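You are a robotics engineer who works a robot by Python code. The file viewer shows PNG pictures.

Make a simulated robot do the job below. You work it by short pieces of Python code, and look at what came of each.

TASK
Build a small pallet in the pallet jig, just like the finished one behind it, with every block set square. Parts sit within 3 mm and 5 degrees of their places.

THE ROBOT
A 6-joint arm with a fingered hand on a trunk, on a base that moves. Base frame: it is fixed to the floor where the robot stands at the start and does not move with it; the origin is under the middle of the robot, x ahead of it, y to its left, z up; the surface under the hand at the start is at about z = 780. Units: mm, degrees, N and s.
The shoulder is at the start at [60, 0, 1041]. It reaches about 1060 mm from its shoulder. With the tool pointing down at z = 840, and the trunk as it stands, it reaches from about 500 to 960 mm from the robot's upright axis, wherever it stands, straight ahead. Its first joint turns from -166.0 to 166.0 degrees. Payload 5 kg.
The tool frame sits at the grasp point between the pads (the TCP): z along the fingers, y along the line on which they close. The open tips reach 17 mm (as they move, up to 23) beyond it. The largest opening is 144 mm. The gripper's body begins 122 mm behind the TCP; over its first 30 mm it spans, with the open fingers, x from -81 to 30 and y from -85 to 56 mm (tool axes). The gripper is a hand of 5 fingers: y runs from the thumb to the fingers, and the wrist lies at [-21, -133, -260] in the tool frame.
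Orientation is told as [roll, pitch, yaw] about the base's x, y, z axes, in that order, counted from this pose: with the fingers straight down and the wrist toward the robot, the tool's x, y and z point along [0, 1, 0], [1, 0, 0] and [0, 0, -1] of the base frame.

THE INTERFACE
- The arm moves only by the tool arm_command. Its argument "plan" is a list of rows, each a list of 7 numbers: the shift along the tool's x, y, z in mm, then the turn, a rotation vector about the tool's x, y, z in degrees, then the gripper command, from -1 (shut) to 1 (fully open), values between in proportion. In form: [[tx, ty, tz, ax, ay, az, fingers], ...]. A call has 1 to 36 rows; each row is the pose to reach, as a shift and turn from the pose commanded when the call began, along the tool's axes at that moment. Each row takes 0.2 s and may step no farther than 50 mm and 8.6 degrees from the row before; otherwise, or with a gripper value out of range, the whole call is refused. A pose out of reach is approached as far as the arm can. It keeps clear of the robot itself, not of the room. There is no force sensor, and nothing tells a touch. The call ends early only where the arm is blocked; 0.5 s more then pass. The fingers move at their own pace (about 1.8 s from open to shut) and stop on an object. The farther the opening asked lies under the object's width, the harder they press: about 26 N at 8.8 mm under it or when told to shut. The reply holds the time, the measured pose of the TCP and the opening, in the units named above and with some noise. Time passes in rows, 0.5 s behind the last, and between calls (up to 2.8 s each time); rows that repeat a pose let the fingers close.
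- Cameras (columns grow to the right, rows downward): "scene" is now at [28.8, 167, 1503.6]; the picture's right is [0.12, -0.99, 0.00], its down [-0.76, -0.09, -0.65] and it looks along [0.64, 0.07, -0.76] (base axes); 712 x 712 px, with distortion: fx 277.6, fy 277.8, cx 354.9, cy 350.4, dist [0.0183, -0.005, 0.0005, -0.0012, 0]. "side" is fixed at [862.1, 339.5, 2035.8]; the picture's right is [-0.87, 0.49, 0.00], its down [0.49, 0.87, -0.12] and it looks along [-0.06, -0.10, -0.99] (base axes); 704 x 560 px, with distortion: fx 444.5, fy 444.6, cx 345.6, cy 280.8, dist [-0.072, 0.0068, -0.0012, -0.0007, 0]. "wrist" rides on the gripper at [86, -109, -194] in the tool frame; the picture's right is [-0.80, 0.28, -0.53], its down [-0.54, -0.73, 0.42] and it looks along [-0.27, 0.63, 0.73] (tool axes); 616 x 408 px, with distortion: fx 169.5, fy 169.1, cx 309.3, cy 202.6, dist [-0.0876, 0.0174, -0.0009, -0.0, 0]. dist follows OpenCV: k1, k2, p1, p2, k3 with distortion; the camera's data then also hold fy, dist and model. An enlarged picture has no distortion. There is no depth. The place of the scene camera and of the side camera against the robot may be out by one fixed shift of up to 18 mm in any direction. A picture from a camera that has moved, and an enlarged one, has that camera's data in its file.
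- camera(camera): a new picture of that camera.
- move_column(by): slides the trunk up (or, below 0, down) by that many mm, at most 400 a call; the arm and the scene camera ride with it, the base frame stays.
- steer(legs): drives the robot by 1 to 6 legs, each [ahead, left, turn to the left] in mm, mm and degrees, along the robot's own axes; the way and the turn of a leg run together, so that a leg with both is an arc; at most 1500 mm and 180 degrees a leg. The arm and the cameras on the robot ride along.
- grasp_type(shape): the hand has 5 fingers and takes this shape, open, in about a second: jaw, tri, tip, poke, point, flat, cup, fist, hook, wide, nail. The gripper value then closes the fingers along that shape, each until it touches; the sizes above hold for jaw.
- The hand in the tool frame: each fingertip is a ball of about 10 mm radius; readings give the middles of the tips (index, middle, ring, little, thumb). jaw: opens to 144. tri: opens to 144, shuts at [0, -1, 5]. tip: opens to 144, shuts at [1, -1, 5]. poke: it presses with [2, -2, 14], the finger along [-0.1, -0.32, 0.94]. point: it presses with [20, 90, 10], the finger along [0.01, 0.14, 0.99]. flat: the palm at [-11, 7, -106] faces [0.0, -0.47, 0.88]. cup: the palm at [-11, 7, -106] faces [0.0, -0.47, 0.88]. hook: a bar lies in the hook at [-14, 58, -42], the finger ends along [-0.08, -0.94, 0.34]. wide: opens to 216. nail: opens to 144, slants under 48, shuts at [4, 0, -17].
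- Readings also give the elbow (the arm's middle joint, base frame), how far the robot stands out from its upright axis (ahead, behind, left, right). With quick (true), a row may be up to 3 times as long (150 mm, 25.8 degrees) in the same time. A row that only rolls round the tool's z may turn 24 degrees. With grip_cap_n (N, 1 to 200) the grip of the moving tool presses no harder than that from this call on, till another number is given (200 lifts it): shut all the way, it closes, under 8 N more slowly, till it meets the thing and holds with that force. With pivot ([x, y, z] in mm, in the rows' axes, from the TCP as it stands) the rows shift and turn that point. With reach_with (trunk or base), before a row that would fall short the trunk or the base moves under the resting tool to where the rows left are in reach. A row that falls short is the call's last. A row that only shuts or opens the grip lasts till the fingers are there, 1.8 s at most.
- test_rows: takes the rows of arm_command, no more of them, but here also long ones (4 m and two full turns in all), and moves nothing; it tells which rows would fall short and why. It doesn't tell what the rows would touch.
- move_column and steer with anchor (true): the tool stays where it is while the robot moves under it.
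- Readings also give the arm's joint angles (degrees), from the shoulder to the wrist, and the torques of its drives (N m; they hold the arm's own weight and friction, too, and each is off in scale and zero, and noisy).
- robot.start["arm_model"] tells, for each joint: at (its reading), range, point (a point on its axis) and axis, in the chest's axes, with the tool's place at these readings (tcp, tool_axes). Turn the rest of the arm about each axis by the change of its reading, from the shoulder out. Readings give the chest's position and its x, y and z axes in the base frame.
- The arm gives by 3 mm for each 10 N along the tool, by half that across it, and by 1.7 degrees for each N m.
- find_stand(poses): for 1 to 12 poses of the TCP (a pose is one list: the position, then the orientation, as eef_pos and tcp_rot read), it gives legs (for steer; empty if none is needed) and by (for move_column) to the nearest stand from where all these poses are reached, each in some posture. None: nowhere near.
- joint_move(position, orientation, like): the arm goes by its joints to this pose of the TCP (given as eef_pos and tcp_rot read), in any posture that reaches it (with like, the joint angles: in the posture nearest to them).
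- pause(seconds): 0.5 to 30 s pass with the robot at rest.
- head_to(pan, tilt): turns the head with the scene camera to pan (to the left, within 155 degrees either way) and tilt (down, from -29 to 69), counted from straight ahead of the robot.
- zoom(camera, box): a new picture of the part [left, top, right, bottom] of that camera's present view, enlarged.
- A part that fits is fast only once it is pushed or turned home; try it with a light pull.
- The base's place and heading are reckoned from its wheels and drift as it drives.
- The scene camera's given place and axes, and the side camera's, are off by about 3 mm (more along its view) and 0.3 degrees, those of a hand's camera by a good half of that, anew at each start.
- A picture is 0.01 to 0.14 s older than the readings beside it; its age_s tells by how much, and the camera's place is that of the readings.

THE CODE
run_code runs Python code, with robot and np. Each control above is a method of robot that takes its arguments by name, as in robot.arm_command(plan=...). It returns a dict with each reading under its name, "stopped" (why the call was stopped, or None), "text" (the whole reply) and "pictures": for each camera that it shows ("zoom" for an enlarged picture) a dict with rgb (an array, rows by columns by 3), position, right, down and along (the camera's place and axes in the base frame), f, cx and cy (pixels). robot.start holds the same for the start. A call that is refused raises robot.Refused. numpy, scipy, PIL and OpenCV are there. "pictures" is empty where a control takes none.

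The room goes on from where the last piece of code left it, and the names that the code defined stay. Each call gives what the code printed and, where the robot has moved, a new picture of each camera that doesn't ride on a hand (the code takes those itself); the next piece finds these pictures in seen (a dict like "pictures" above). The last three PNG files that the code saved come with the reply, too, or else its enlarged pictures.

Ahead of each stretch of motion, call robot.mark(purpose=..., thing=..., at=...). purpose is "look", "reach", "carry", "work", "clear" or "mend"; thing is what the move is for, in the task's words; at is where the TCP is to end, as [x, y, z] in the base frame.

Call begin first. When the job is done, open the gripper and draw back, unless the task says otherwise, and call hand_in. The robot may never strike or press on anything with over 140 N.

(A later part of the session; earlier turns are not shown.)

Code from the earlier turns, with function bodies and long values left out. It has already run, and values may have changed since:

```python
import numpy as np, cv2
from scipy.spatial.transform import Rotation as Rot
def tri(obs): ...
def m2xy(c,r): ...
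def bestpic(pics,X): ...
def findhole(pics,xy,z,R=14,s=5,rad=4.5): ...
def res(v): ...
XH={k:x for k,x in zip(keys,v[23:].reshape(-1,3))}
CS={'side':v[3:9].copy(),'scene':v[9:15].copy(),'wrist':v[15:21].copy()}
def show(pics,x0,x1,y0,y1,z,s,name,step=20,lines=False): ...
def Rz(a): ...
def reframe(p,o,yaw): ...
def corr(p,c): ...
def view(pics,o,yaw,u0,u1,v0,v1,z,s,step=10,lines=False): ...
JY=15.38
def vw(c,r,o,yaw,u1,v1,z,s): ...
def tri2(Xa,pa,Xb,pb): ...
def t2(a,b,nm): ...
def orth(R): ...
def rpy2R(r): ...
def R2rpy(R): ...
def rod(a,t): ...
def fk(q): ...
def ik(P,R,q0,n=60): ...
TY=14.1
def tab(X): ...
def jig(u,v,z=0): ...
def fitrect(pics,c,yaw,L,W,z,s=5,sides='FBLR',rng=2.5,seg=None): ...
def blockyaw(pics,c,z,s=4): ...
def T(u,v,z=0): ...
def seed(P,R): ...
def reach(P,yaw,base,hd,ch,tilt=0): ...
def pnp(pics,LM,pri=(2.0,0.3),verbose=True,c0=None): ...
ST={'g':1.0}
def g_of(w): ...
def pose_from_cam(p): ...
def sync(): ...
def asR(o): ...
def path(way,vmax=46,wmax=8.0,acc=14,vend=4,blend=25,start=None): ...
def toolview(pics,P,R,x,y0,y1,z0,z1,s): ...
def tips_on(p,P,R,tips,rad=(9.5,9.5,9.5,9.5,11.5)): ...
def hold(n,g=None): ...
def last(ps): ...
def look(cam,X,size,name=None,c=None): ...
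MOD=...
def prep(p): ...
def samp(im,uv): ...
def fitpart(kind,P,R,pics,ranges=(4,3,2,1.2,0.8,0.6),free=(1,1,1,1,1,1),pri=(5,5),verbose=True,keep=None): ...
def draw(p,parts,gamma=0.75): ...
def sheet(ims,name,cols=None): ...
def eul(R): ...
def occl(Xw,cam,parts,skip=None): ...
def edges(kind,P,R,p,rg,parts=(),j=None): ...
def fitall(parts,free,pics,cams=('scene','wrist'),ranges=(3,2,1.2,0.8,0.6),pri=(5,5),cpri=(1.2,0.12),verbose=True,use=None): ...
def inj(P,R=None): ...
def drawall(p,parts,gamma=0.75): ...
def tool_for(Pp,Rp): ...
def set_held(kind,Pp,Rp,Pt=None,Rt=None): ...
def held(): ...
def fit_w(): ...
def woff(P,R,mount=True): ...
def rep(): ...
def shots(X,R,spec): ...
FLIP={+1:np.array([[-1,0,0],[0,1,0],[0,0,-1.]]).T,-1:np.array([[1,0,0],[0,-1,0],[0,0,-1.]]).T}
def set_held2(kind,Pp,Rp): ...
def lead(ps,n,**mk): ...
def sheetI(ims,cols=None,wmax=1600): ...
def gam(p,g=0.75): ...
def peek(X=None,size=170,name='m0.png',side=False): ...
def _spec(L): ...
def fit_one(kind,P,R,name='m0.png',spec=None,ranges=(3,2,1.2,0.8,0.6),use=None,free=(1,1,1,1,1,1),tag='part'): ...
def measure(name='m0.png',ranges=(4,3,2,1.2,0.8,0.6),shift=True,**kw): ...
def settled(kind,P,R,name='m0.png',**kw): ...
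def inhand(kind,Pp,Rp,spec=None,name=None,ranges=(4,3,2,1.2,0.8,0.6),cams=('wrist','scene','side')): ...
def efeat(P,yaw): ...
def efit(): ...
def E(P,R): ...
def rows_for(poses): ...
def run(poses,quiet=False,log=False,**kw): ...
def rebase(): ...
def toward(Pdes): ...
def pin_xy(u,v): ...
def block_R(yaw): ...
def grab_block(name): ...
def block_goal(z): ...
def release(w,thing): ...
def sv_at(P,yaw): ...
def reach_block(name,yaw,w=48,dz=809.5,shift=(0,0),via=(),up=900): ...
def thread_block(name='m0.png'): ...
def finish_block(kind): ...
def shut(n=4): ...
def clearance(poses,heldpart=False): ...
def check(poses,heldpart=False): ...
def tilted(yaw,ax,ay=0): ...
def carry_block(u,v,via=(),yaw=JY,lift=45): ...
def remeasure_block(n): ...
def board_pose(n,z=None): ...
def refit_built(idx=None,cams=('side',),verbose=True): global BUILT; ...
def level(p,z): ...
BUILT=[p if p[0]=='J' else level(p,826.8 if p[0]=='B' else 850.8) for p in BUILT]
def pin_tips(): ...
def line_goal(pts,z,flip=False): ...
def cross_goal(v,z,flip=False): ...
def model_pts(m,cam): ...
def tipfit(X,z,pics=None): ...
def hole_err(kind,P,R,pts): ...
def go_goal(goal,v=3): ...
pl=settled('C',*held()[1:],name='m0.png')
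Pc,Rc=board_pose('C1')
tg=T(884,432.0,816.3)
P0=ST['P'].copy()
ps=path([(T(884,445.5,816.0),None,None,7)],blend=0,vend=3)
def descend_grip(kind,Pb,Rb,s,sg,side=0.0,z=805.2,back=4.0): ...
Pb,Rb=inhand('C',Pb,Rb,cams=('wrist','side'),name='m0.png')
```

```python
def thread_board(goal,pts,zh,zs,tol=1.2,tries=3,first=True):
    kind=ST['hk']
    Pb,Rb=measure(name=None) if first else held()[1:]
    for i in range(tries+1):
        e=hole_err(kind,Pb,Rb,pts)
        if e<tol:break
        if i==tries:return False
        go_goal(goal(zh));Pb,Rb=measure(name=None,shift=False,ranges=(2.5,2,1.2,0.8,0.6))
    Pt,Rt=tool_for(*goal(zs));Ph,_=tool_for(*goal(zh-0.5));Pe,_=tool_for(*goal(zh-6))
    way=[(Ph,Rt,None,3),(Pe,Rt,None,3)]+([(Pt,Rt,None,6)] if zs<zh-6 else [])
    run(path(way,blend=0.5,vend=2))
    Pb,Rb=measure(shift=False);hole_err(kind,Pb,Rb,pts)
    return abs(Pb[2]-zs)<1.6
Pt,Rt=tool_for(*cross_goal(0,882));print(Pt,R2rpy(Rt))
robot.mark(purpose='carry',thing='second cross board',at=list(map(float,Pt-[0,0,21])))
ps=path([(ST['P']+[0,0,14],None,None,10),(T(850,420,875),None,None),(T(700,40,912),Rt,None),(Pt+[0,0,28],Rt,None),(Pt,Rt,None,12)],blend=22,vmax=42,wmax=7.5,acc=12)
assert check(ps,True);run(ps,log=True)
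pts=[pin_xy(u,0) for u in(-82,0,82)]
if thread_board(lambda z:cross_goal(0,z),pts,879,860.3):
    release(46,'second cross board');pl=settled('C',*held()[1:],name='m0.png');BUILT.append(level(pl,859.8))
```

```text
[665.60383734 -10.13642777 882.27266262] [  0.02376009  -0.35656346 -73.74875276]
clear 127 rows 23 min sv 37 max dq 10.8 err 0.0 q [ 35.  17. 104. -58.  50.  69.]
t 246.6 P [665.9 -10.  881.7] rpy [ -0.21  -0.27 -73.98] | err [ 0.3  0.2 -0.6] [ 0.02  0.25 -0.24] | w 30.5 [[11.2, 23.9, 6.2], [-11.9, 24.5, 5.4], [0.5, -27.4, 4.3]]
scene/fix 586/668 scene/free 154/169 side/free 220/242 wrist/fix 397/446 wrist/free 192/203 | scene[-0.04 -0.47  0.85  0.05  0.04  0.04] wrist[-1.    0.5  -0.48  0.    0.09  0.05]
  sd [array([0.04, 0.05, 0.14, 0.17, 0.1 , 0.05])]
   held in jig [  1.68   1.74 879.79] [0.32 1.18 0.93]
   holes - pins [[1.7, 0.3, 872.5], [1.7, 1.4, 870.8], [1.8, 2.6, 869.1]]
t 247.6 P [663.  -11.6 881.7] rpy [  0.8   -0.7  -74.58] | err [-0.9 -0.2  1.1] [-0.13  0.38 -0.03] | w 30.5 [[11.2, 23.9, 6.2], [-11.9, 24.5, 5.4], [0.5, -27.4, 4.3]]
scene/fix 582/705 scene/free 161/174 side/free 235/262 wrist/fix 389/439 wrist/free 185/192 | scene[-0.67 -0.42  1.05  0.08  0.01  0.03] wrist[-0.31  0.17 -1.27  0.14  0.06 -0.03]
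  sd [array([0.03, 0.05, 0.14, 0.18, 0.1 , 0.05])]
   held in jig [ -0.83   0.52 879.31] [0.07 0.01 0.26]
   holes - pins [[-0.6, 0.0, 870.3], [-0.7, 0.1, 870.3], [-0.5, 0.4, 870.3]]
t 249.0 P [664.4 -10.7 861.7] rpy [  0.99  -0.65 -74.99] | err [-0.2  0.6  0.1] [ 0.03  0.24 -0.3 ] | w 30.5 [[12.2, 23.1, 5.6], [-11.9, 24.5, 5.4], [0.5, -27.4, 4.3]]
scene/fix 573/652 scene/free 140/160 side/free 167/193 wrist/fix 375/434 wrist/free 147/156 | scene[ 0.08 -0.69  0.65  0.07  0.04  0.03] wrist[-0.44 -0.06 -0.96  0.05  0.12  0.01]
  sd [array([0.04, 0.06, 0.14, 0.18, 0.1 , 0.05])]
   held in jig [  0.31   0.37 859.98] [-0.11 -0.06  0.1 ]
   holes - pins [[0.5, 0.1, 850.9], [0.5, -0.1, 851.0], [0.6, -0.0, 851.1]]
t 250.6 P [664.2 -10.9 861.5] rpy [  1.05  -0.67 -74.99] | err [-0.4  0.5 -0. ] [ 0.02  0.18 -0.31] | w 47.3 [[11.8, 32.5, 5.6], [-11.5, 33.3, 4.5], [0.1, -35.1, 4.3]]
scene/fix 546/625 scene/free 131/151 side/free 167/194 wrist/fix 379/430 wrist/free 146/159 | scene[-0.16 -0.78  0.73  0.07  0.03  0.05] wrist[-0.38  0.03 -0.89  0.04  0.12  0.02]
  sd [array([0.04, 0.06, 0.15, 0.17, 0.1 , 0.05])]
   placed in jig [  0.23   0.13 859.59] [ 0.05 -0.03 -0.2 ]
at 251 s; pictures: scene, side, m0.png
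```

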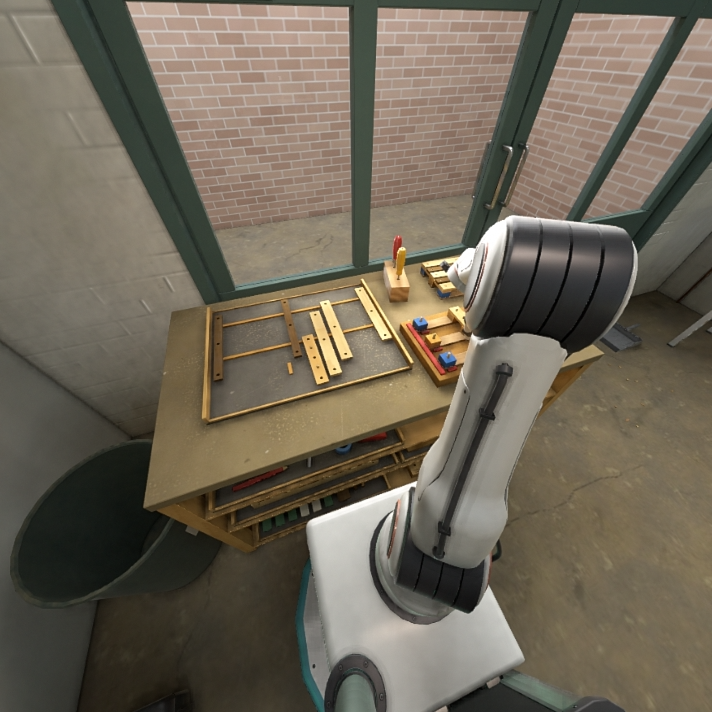

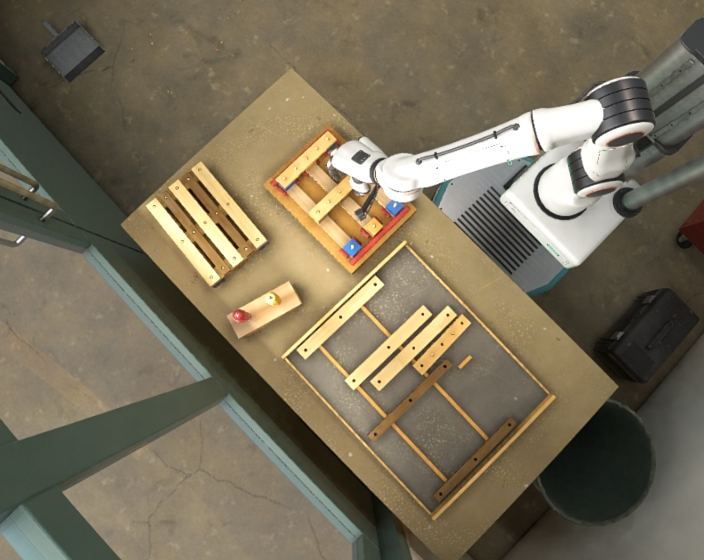

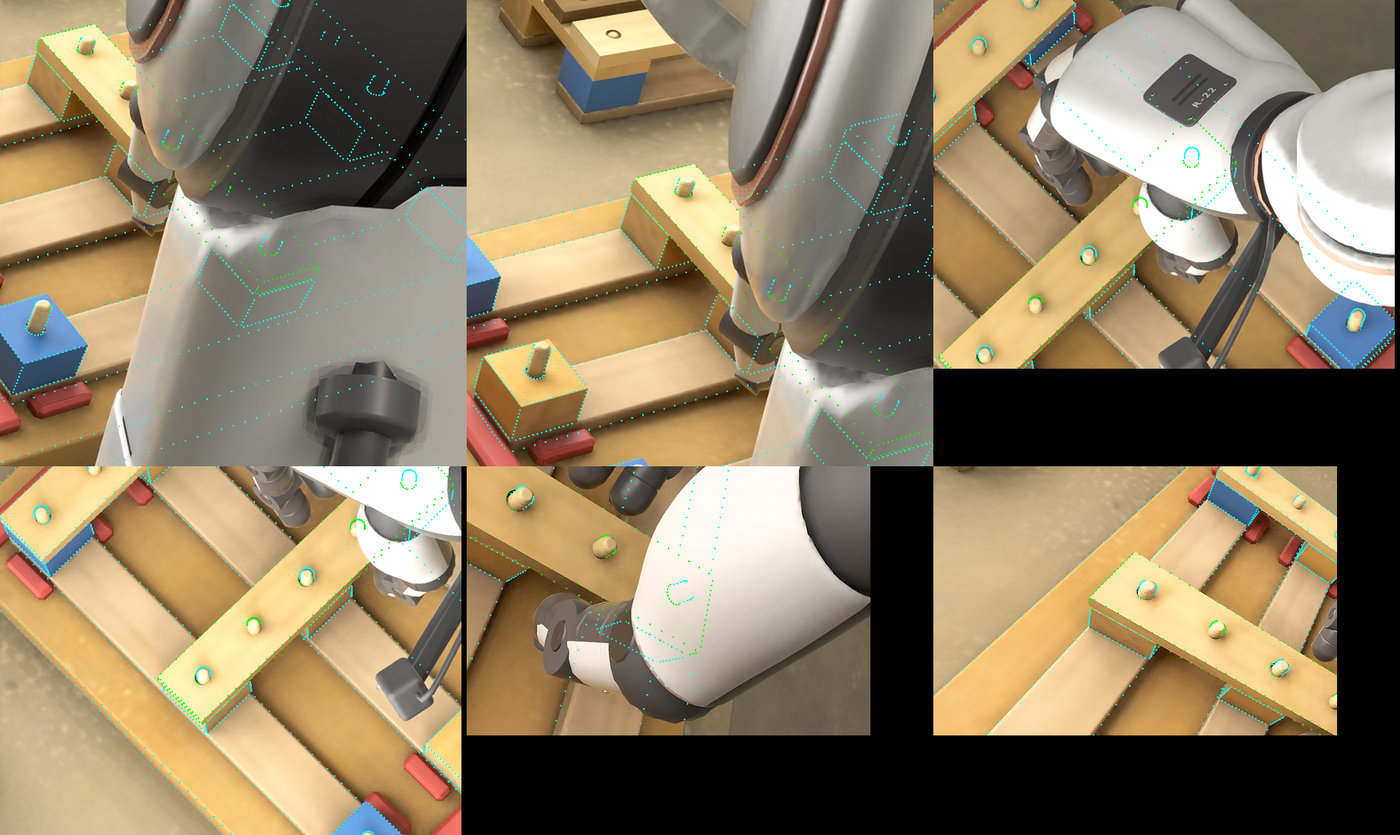

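```python
import inspect
names=['path','check','run','hold','shut','release','rep','sv_at','peek','look','board_pose','inhand','set_held2','held','tool_for','measure','settled','refit_built','level','pin_xy','line_goal','cross_goal','go_goal','hole_err','thread_board','descend_grip','tilted','g_of','T','tab','jig','inj']
out=[]
for n in names:
    f=globals().get(n)
    try:
        out.append(inspect.getsource(f))
    except Exception as e:
        out.append(f"{n}{inspect.signature(f)} nosrc names={f.__code__.co_names}")
s='\n'.join(out); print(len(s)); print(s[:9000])
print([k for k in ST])
```

```text
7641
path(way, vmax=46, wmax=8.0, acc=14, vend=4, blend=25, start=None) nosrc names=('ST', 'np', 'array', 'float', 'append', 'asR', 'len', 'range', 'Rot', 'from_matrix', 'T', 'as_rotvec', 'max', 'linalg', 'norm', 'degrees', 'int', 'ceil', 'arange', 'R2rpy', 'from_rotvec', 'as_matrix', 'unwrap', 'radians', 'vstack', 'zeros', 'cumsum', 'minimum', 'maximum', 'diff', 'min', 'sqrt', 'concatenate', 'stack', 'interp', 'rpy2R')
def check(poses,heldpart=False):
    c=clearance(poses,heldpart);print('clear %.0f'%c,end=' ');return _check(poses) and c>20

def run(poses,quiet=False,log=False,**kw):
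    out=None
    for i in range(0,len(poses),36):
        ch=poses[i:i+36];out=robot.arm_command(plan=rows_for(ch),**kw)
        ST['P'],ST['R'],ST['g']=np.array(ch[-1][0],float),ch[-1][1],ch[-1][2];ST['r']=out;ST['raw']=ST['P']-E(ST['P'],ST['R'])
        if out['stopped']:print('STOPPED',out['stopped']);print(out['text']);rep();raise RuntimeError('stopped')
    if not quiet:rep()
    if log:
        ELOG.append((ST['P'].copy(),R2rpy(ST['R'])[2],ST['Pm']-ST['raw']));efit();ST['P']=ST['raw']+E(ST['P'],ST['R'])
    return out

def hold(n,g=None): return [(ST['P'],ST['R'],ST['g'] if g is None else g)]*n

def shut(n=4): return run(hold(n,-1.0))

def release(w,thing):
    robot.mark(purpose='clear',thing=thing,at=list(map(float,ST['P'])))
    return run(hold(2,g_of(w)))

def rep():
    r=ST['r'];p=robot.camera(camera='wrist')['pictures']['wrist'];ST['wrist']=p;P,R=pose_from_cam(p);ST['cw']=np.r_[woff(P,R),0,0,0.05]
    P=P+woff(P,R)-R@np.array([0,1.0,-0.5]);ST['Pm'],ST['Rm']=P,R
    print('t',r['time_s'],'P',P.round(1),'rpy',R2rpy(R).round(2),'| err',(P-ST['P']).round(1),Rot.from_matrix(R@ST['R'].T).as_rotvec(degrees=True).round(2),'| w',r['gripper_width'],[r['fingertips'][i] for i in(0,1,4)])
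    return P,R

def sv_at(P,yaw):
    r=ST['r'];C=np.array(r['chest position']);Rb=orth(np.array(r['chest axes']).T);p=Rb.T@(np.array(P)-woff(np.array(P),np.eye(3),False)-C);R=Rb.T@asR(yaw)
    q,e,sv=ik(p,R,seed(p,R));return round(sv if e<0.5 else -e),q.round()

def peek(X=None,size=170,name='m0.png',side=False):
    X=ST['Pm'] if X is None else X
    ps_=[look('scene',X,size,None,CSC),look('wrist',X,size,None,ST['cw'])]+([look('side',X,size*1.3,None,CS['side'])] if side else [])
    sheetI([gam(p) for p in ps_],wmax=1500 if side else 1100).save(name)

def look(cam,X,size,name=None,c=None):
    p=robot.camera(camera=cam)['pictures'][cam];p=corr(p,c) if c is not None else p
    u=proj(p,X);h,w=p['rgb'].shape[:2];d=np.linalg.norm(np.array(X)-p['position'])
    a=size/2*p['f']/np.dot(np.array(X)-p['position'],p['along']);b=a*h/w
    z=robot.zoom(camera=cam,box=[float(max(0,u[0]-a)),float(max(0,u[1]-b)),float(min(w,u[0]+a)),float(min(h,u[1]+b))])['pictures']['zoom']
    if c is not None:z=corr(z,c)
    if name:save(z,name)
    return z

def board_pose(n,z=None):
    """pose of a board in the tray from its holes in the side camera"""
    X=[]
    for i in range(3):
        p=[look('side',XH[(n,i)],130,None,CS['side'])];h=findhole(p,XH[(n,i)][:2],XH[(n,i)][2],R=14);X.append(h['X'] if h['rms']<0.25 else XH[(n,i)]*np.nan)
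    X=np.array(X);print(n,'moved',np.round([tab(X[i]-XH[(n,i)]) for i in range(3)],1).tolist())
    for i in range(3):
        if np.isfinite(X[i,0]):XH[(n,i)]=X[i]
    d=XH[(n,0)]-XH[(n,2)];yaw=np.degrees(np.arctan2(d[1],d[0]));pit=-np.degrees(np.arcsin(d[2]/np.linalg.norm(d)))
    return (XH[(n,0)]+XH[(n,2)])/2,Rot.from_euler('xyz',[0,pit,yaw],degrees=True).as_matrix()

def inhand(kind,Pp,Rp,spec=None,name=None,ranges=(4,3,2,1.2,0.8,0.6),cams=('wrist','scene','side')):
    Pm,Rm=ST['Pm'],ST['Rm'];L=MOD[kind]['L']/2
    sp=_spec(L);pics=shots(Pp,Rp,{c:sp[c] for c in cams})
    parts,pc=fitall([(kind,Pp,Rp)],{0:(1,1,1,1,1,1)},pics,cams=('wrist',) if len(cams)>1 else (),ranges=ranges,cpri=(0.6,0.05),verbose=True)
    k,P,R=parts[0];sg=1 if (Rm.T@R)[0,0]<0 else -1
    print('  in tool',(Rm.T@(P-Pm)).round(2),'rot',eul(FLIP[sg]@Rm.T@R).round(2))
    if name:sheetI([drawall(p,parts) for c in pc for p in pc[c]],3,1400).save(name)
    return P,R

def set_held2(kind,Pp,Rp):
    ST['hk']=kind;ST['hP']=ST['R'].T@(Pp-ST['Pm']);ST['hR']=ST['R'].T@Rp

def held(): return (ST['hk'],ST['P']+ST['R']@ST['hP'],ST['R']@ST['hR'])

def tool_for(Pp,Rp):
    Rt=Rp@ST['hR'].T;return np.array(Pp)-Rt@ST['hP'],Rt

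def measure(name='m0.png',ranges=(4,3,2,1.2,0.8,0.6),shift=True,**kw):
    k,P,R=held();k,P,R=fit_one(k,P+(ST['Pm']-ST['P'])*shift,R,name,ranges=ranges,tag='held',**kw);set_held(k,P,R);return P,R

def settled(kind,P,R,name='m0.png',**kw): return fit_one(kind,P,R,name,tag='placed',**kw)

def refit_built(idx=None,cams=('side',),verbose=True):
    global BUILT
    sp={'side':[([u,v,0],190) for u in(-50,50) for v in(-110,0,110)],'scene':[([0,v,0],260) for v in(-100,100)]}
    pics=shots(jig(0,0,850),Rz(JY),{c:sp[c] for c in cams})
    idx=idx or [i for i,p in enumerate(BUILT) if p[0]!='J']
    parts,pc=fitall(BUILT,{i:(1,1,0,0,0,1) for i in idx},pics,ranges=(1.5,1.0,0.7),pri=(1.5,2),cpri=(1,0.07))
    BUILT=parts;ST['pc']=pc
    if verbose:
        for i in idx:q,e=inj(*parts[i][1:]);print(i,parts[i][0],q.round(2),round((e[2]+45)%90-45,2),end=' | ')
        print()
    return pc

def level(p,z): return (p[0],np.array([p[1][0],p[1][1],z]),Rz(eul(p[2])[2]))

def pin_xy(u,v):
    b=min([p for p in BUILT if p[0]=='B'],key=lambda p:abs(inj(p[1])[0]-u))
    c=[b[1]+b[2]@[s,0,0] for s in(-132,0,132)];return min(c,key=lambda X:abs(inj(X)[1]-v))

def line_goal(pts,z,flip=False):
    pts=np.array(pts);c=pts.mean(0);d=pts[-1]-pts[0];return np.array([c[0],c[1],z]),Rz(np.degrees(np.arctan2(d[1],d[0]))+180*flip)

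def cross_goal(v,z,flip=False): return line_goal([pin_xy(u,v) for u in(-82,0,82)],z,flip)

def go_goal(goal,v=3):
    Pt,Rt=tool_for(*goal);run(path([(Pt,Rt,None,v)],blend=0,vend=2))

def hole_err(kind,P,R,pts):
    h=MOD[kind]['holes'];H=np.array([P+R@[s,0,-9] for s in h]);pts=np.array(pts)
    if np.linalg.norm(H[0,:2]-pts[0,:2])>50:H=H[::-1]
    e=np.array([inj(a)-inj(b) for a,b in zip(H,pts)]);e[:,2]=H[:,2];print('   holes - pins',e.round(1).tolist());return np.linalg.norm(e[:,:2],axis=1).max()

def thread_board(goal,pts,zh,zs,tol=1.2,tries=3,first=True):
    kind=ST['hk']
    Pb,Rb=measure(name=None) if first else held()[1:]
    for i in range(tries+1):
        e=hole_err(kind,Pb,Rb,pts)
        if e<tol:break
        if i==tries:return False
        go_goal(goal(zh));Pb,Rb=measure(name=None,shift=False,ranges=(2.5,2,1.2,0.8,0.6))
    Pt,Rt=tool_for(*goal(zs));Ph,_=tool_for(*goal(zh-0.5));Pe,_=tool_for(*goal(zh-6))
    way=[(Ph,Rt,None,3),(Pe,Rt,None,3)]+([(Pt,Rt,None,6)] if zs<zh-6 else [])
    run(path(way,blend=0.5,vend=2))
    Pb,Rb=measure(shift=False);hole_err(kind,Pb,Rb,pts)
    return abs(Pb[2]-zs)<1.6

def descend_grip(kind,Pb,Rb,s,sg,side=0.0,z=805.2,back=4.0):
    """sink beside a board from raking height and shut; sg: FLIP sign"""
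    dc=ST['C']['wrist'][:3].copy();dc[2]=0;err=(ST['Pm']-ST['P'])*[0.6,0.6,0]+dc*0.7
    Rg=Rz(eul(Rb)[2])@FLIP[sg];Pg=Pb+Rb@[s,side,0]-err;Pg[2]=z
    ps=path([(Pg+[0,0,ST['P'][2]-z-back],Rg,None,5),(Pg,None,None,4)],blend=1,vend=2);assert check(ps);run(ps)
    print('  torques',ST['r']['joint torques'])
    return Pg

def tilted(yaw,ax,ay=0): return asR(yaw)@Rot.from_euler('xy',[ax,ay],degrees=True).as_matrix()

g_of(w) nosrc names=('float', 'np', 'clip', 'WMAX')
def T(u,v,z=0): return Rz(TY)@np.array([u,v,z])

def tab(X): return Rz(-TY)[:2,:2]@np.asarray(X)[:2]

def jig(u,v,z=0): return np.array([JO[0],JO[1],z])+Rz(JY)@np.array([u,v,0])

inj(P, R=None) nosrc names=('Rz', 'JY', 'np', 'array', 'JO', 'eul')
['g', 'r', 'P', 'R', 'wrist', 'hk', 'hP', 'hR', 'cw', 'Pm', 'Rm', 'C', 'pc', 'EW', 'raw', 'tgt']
at 251 s; pictures: none, as the robot has not moved
```

```python
p=look('side',T(860,340,800),700,None,CS['side'])
q=look('side',jig(0,0,850),480,None,CS['side'])
sheetI([gam(p),gam(q)],wmax=1500).save('m0.png')
s=robot.camera(camera='scene')['pictures']['scene']
from PIL import Image
Image.fromarray(s['rgb']).save('m1.png')
for n in ['C2','D2','L1','L2','L3','D1']:
    P,R=board_pose(n);print(n,tab(P).round(1),round(P[2],1),eul(R).round(2))
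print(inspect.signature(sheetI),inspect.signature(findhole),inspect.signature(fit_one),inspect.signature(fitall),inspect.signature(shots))
print(MOD['L'],MOD['D'],MOD['C'])
```

```text
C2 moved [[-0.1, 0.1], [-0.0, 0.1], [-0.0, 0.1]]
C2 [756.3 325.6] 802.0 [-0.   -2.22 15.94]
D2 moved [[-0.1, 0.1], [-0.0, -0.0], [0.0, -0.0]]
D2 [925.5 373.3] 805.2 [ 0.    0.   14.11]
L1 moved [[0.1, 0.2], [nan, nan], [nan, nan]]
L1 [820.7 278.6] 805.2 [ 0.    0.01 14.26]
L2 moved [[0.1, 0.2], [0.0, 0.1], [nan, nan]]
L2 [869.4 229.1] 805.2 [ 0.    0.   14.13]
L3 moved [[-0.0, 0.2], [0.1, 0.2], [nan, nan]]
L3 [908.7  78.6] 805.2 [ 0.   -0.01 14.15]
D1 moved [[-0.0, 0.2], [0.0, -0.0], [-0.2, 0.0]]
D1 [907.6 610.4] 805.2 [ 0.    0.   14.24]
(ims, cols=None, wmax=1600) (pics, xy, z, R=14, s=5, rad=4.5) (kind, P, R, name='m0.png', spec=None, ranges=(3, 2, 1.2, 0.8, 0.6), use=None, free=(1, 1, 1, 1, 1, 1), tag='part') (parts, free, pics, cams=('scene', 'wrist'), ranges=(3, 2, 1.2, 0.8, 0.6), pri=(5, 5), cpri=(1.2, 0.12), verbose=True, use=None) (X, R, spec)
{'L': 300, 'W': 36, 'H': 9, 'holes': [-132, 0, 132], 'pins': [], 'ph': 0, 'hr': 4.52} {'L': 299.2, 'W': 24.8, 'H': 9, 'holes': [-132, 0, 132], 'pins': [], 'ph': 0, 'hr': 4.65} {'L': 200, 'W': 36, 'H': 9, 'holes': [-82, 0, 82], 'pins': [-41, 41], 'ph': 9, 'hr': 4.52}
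at 251 s; pictures: m0.png, m1.png
```

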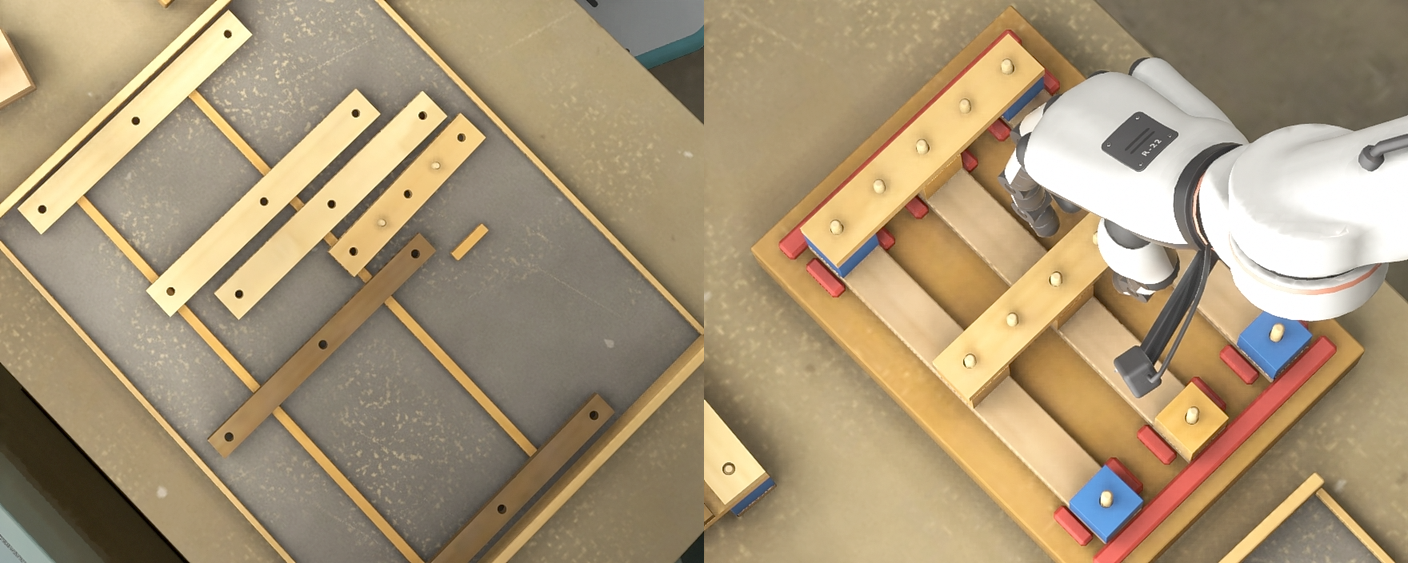

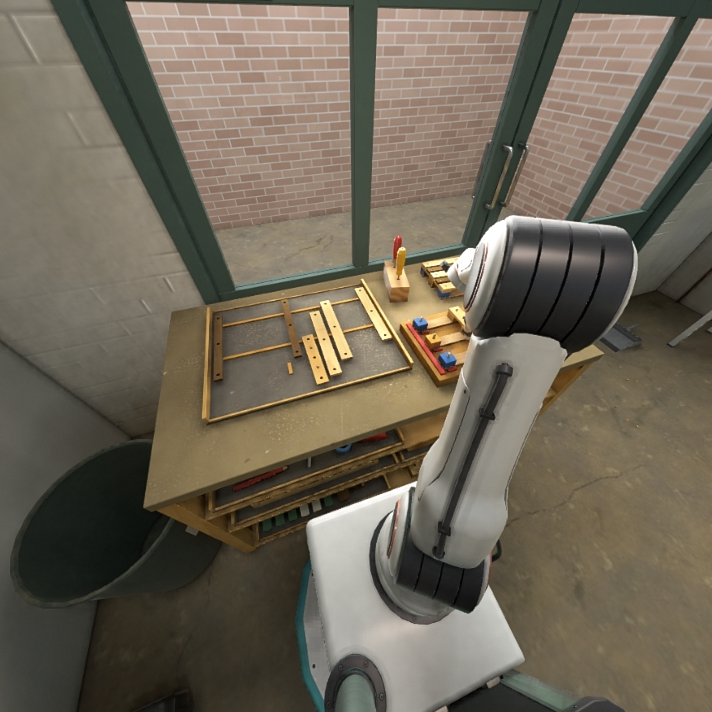

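```python
for nm,(u,v,z,y) in dict(pushD2a=(925.5,376,809,-76),pushD2b=(925.5,432,809,-76),rake=(809,337,816,-76),grip=(809,350,805,-68),
    L3end=(735,115,807,-76),L3end2=(760,175,807,-76),L3grip=(894,113,805,-89),L3grip_b=(894,113,805,91),
    D1end=(735,570,807,104),D1end2=(760,510,807,104),D1grip=(890,577,805,117),D1grip_b=(890,577,805,-63),D1end_b=(745,577,807,-76),
    L1=(850,300,805,-76),L1b=(850,300,805,104),L2=(890,229,805,-76),L2b=(890,229,805,104),D2=(890,421,805,-76),D2b=(890,421,805,104)).items():
    print(nm,sv_at(T(u,v,z),y))
for u in(-82,0,82):
    for v in(-45,45):
        print(u,v,[sv_at(jig(u,v,870),y)[0] for y in(15,195)])
print(ST['g'],ST['r']['gripper_width'],g_of(46),ST['P'],R2rpy(ST['R']))
```

```text
pushD2a (36, array([-20.,  66.,  35., -72., 114.,  75.]))
pushD2b (-6, array([-24.,  85.,   2., -88., 139.,  54.]))
rake (94, array([-20.,  39.,  82., -63.,  92.,  96.]))
grip (98, array([-22.,  37.,  85., -63.,  85.,  96.]))
L3end (112, array([  1.,  24., 107., -64.,  68.,  98.]))
L3end2 (111, array([ -6.,  27., 102., -63.,  74.,  99.]))
L3grip (68, array([  0.,  53.,  58., -66.,  96.,  84.]))
L3grip_b (52, array([  22.,   62.,   42.,    5.,  101., -137.]))
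D1end (103, array([ -18.,   33.,   92.,   30.,   61., -117.]))
D1end2 (105, array([ -12.,   35.,   90.,   27.,   66., -122.]))
D1grip (-2, array([ -15.,   81.,    7.,    1.,  110., -123.]))
D1grip_b (-16, array([-35.,  74.,  21., -75., 121.,  70.]))
D1end_b (67, array([-41.,  51.,  61., -65., 114.,  98.]))
L1 (87, array([-16.,  44.,  74., -64.,  91.,  92.]))
L1b (86, array([   7.,   48.,   67.,   12.,   89., -137.]))
L2 (79, array([ -9.,  48.,  67., -64.,  90.,  86.]))
L2b (59, array([  12.,   59.,   47.,    5.,  102., -141.]))
D2 (49, array([-24.,  60.,  45., -70., 111.,  82.]))
D2b (70, array([  -3.,   55.,   55.,   14.,   86., -125.]))
-82 -45 [104, 59]
-82 45 [100, 80]
0 -45 [96, -818]
0 45 [92, 48]
82 -45 [86, -77]
82 45 [88, -929]
-0.35302390998593525 47.3 -0.35302390998593525 [664.54606985 -11.36841315 861.57821579] [  1.21390608  -0.74231305 -74.68495596]
at 251 s; pictures: none, as the robot has not moved
```

```python
Y=-75.9
print(sv_at(T(880,411,809),Y))
P0=ST['P'].copy()
A=T(880,376,809);B=T(880,411,809)
ps1=path([(np.r_[P0[:2],912],None,None),(T(860,372,905),Y,g_of(46)),(T(880,376,835),None,None,20),(A,None,None,8)],vmax=42,wmax=7.5,acc=12,blend=25,vend=3)
ok1=check(ps1);print(ok1,len(ps1))
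if ok1:
    robot.mark(purpose='reach',thing='dark deck board that boxes in the third cross board',at=list(map(float,A)))
    run(ps1)
    peek(T(880,373,800),200,'m0.png',side=True)
```

```text
(58, array([-24.,  57.,  51., -68., 108.,  85.]))
clear 209 rows 25 min sv 64 max dq 6.6 err 0.0 q [-21.  53.  57. -67. 103.  86.]
True 25
t 256.7 P [760.1 578.5 809.8] rpy [ -0.26  -0.03 -76.14] | err [-1.8 -0.5  0.8] [-0.09  0.25 -0.24] | w 47.3 [[11.8, 32.5, 5.6], [-11.5, 33.3, 4.5], [0.1, -35.1, 4.3]]
at 257 s; pictures: scene, side, m0.png
```

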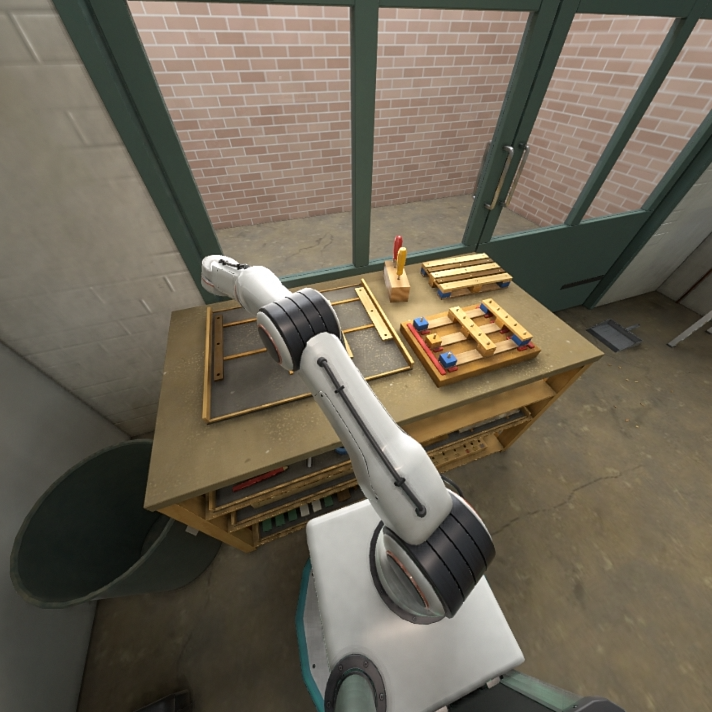

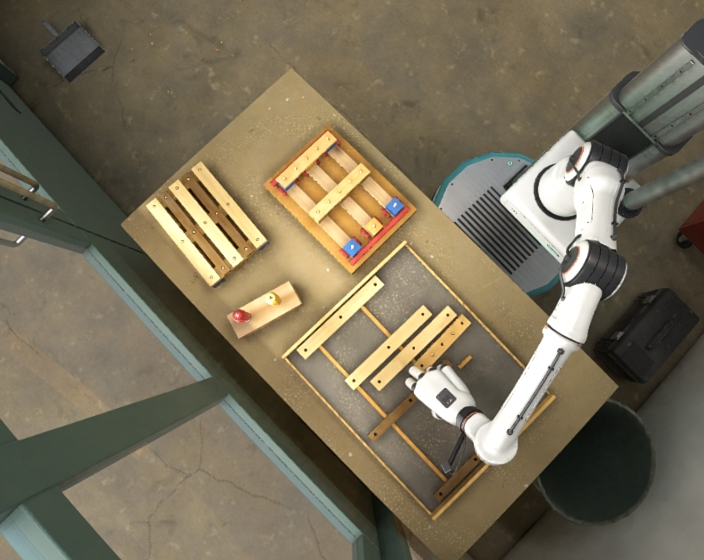

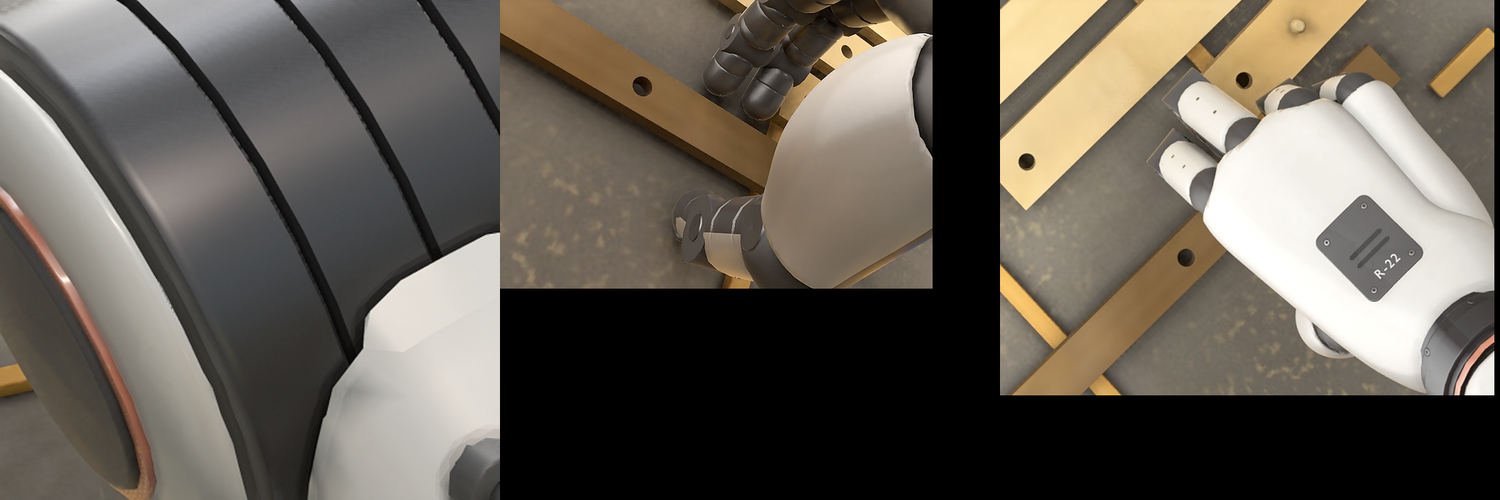

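```python
robot.mark(purpose='work',thing='dark deck board (pushed aside to free the cross board)',at=list(map(float,B)))
H=T(809.3,337.5,825)
ps=path([(B,None,None,8),(T(878,407,832),None,None,12),(T(812,337.5,834),None,None,25),(H,None,None,6)],blend=5,vend=3)
assert check(ps)
k=max(range(len(ps)),key=lambda i:tab(ps[i][0])[1]);print(tab(ps[k][0]),ps[k][0][2],len(ps))
run(ps)
peek(T(809,325,803),150,'m0.png',side=True)
P,R=board_pose('D2');print(tab(P),eul(R))
```

```text
clear 310 rows 13 min sv 59 max dq 7.5 err 0.0 q [-20.  38.  82. -63.  93.  95.]
[879.43554169 409.87108339] 815.4912705141651 13
t 259.8 P [702.1 524.4 825. ] rpy [ -0.21  -0.1  -76.1 ] | err [-0.6 -0.1 -0. ] [-0.15  0.18 -0.2 ] | w 47.3 [[11.8, 32.5, 5.6], [-11.5, 33.3, 4.5], [0.1, -35.1, 4.3]]
D2 moved [[-1.1, -7.4], [nan, nan], [nan, nan]]
[924.97972713 369.58785443] [ 0.          0.00137999 12.49794477]
at 260 s; pictures: scene, side, m0.png
```

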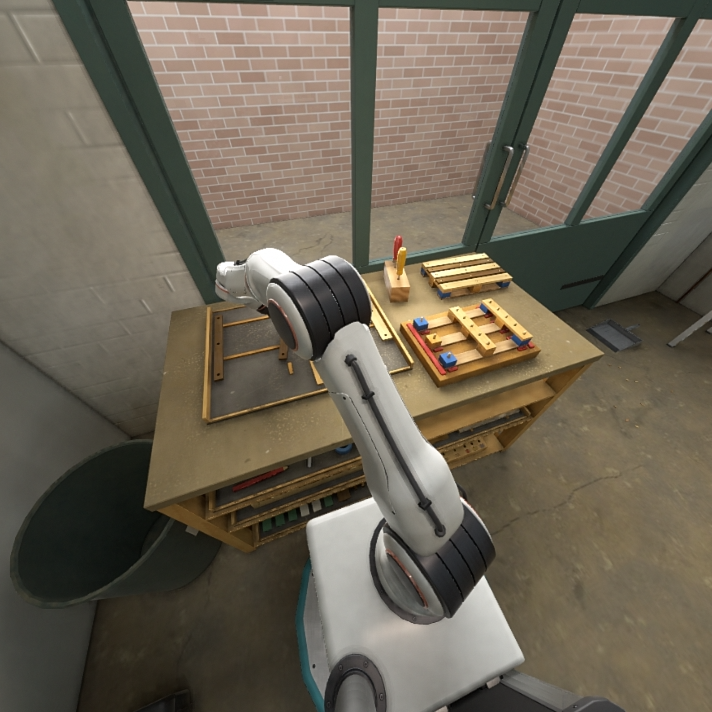

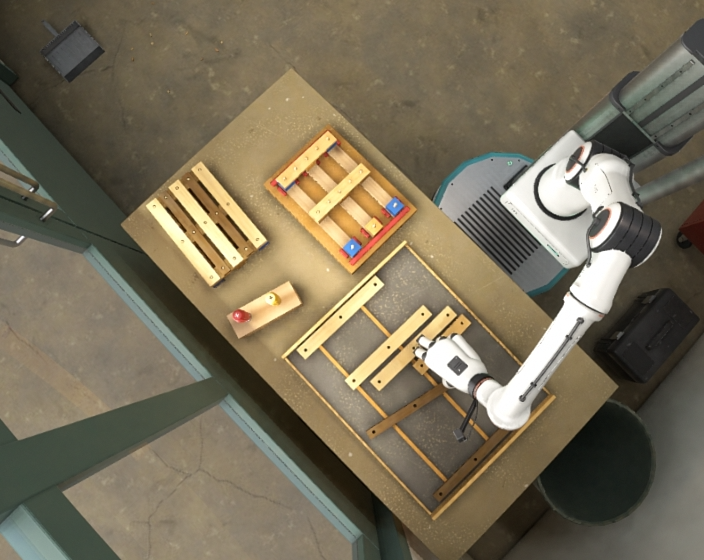

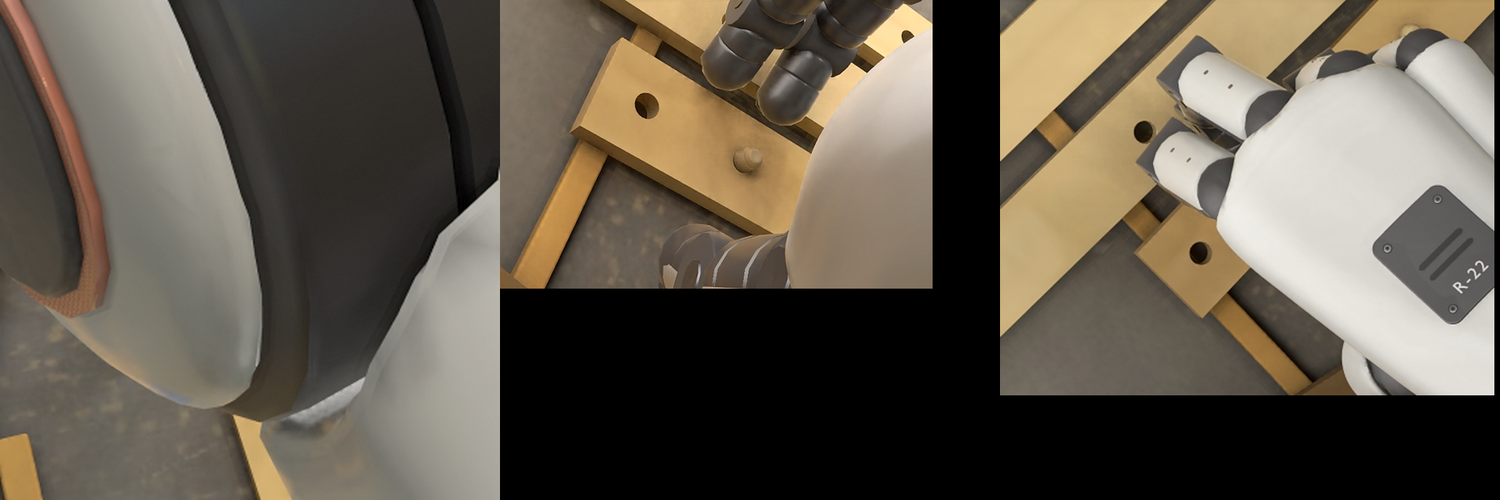

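```python
def xh_set(n,kind,P,R):
    h=MOD[kind]['holes']
    for i,s in enumerate(h[::-1]):XH[(n,i)]=P+R@[s,0,0]
print([tab(XH[('D2',i)]).round(1) for i in range(3)])
# D2: far hole known, middle hole search
p=[look('side',T(926,385,805.2),130,None,CS['side'])];h=findhole(p,T(926,384,805.2)[:2],805.2,R=14);print(tab(h['X']),h['rms'])
d=XH[('D2',0)]-h['X'];yaw=np.degrees(np.arctan2(d[1],d[0]));print(yaw-TY)
xh_set('D2','D',h['X'],Rz(yaw));print([tab(XH[('D2',i)]).round(1) for i in range(3)])
PC=(XH[('C2',0)]+XH[('C2',2)])/2;RC=Rot.from_euler('xyz',[0,-2.22,15.94],degrees=True).as_matrix()
PC2,RC2=inhand('C',PC,RC,name='m0.png',cams=('wrist','side'));print(tab(PC2),PC2[2],eul(RC2),ST['C']['wrist'])
```

```text
[array([1056.2,  365.9]), array([925.5, 373.2]), array([793.7, 373.3])]
[927.00147517 392.17577838] 0.029903748343976865
-11.484678130080736
[array([1056.4,  365.9]), array([927. , 392.2]), array([797.6, 418.5])]
wrist/free 134/146 side/free 180/219 | wrist[-0.23 -0.04 -0.13  0.    0.   -0.01]
  sd [array([0.1 , 0.09, 0.48, 0.33, 0.08, 0.03])]
  in tool [-52.23  12.14  23.67] rot [ 0.12 -2.37  2.08]
[756.30494527 325.61202698] 801.494797896458 [ 0.02508929 -2.15975734 15.97598948] [-0.2295497  -0.04191245 -0.12535345  0.00285416  0.00494868 -0.00548065]
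at 260 s; pictures: m0.png
```

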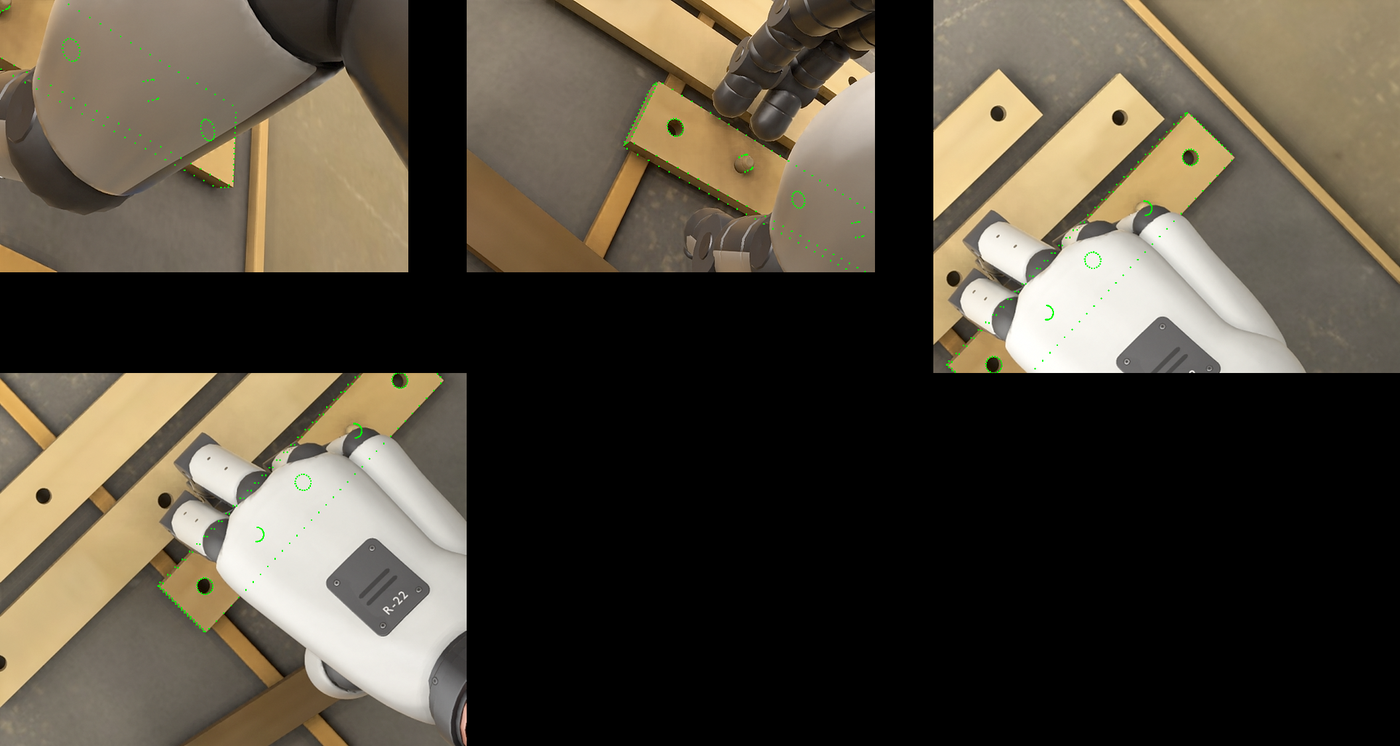

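```python
E1=T(809.3,356,814.5)
robot.mark(purpose='reach',thing='third cross board',at=list(map(float,T(808,349,805))))
ps=path([(T(809.3,337.8,817.5),None,None,4),(T(809.3,341,815.3),None,None,3),(E1,None,None,5)],blend=1,vend=2)
assert check(ps);run(ps)
peek(T(809,335,803),150,'m0.png',side=True)
p=[look('side',T(836,350,804.5),130,None,CS['side'])];h=findhole(p,T(836,352,804.5)[:2],804.6,R=14);print(tab(h['X']),h['rms'])
p=[look('side',T(674,325,798.5),130,None,CS['side'])];h2=findhole(p,T(674,326,798.5)[:2],798.4,R=14);print(tab(h2['X']),h2['rms'])
```

```text
clear 310 rows 7 min sv 92 max dq 1.1 err 0.0 q [-22.  40.  80. -63.  93.  96.]
t 261.7 P [699.1 540.9 817.9] rpy [ -0.22  -0.59 -76.18] | err [ 0.9 -1.5  3.4] [-0.62  0.07 -0.28] | w 47.6 [[11.9, 34.0, 5.6], [-13.0, 34.2, 6.9], [0.1, -35.1, 4.3]]
[837.68340401 343.90092455] 0.5731453435554377
[674.25441021 334.37702435] 1.4288943218161727
at 262 s; pictures: scene, side, m0.png
```

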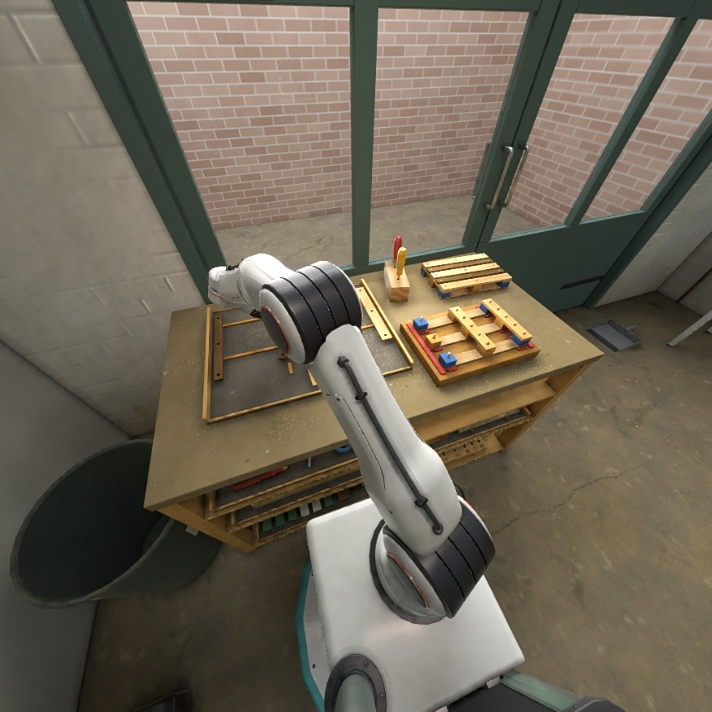

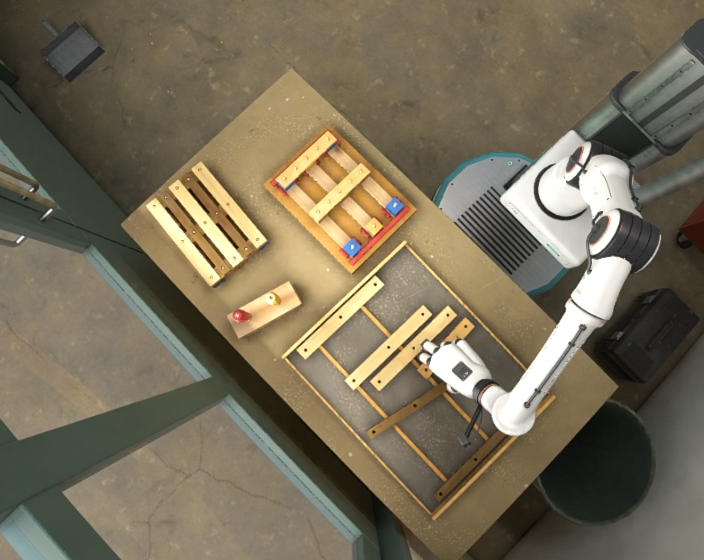

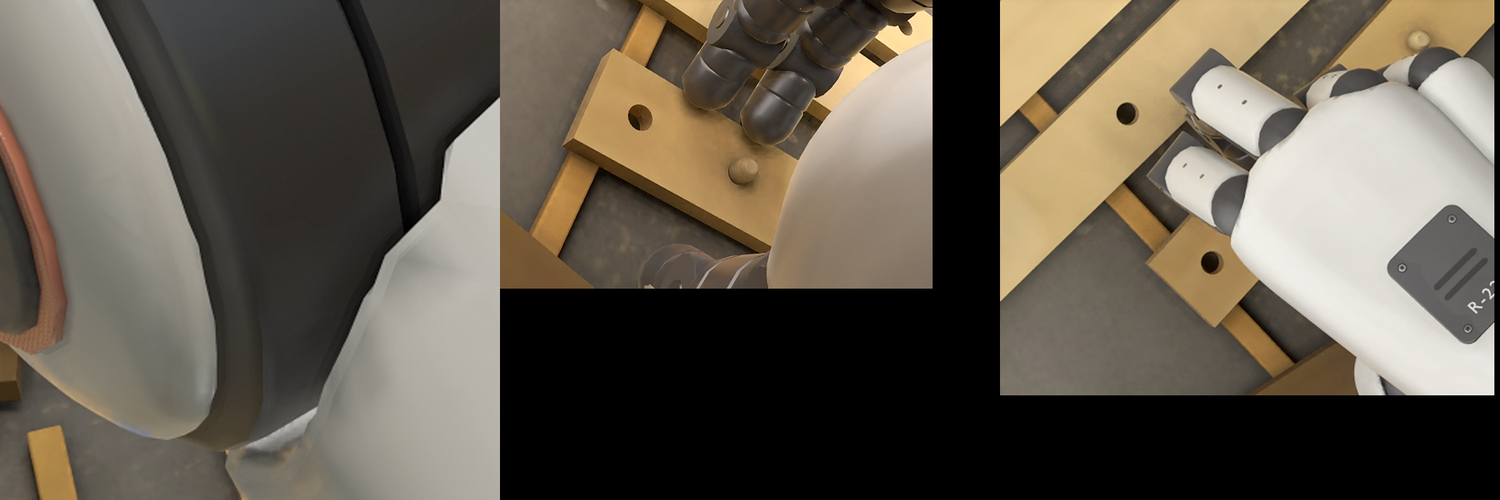

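```python
Pg0=T(756,340,801.6);Rg0=Rot.from_euler('xyz',[0,-2.2,16.5],degrees=True).as_matrix()
PC2,RC2=inhand('C',Pg0,Rg0,name='m0.png',cams=('wrist','side'),ranges=(6,4,3,2,1.2,0.8,0.6));print(tab(PC2),PC2[2],eul(RC2),ST['C']['wrist'])
P,R=board_pose('L1');print(tab(P),eul(R))
Pm,Rm=ST['Pm'],ST['Rm']
for i in (0,1,4):
    X=Pm+Rm@np.array(ST['r']['fingertips'][i]);print(i,tab(X).round(1),X[2].round(1),'in board',(RC2.T@(X-PC2)).round(1))
print(ST['r']['joint torques'])
look('wrist',Pm+Rm@[0,30,12],70,'m1.png',ST['cw']);
```

```text
wrist/free 136/143 side/free 180/223 | wrist[-1.16 -0.24 -0.12 -0.    0.02 -0.01]
  sd [array([0.09, 0.09, 0.47, 0.32, 0.08, 0.03])]
  in tool [-53.87  14.16  16.13] rot [ 0.81 -2.45  2.92]
[755.78586252 340.22811081] 802.1141014766824 [ 0.22944774 -2.20458724 16.76359251] [-1.15826409 -0.2403602  -0.12146802 -0.00092048  0.02410494 -0.00709337]
L1 moved [[-0.0, 0.0], [nan, nan], [nan, nan]]
[820.73694493 278.61863595] [ 0.          0.00842858 14.26429547]
0 [821.5 320.2] 812.6 in board [ 65.1 -23.1   8.1]
1 [796.6 320.1] 811.4 in board [ 40.2 -22.    7.8]
4 [810.  389.3] 813.2 in board [56.9 46.6  8.8]
[-2.23, -28.27, 0.81, -12.23, -0.13, 0.07, 0.03]
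at 262 s; pictures: m0.png, m1.png
```

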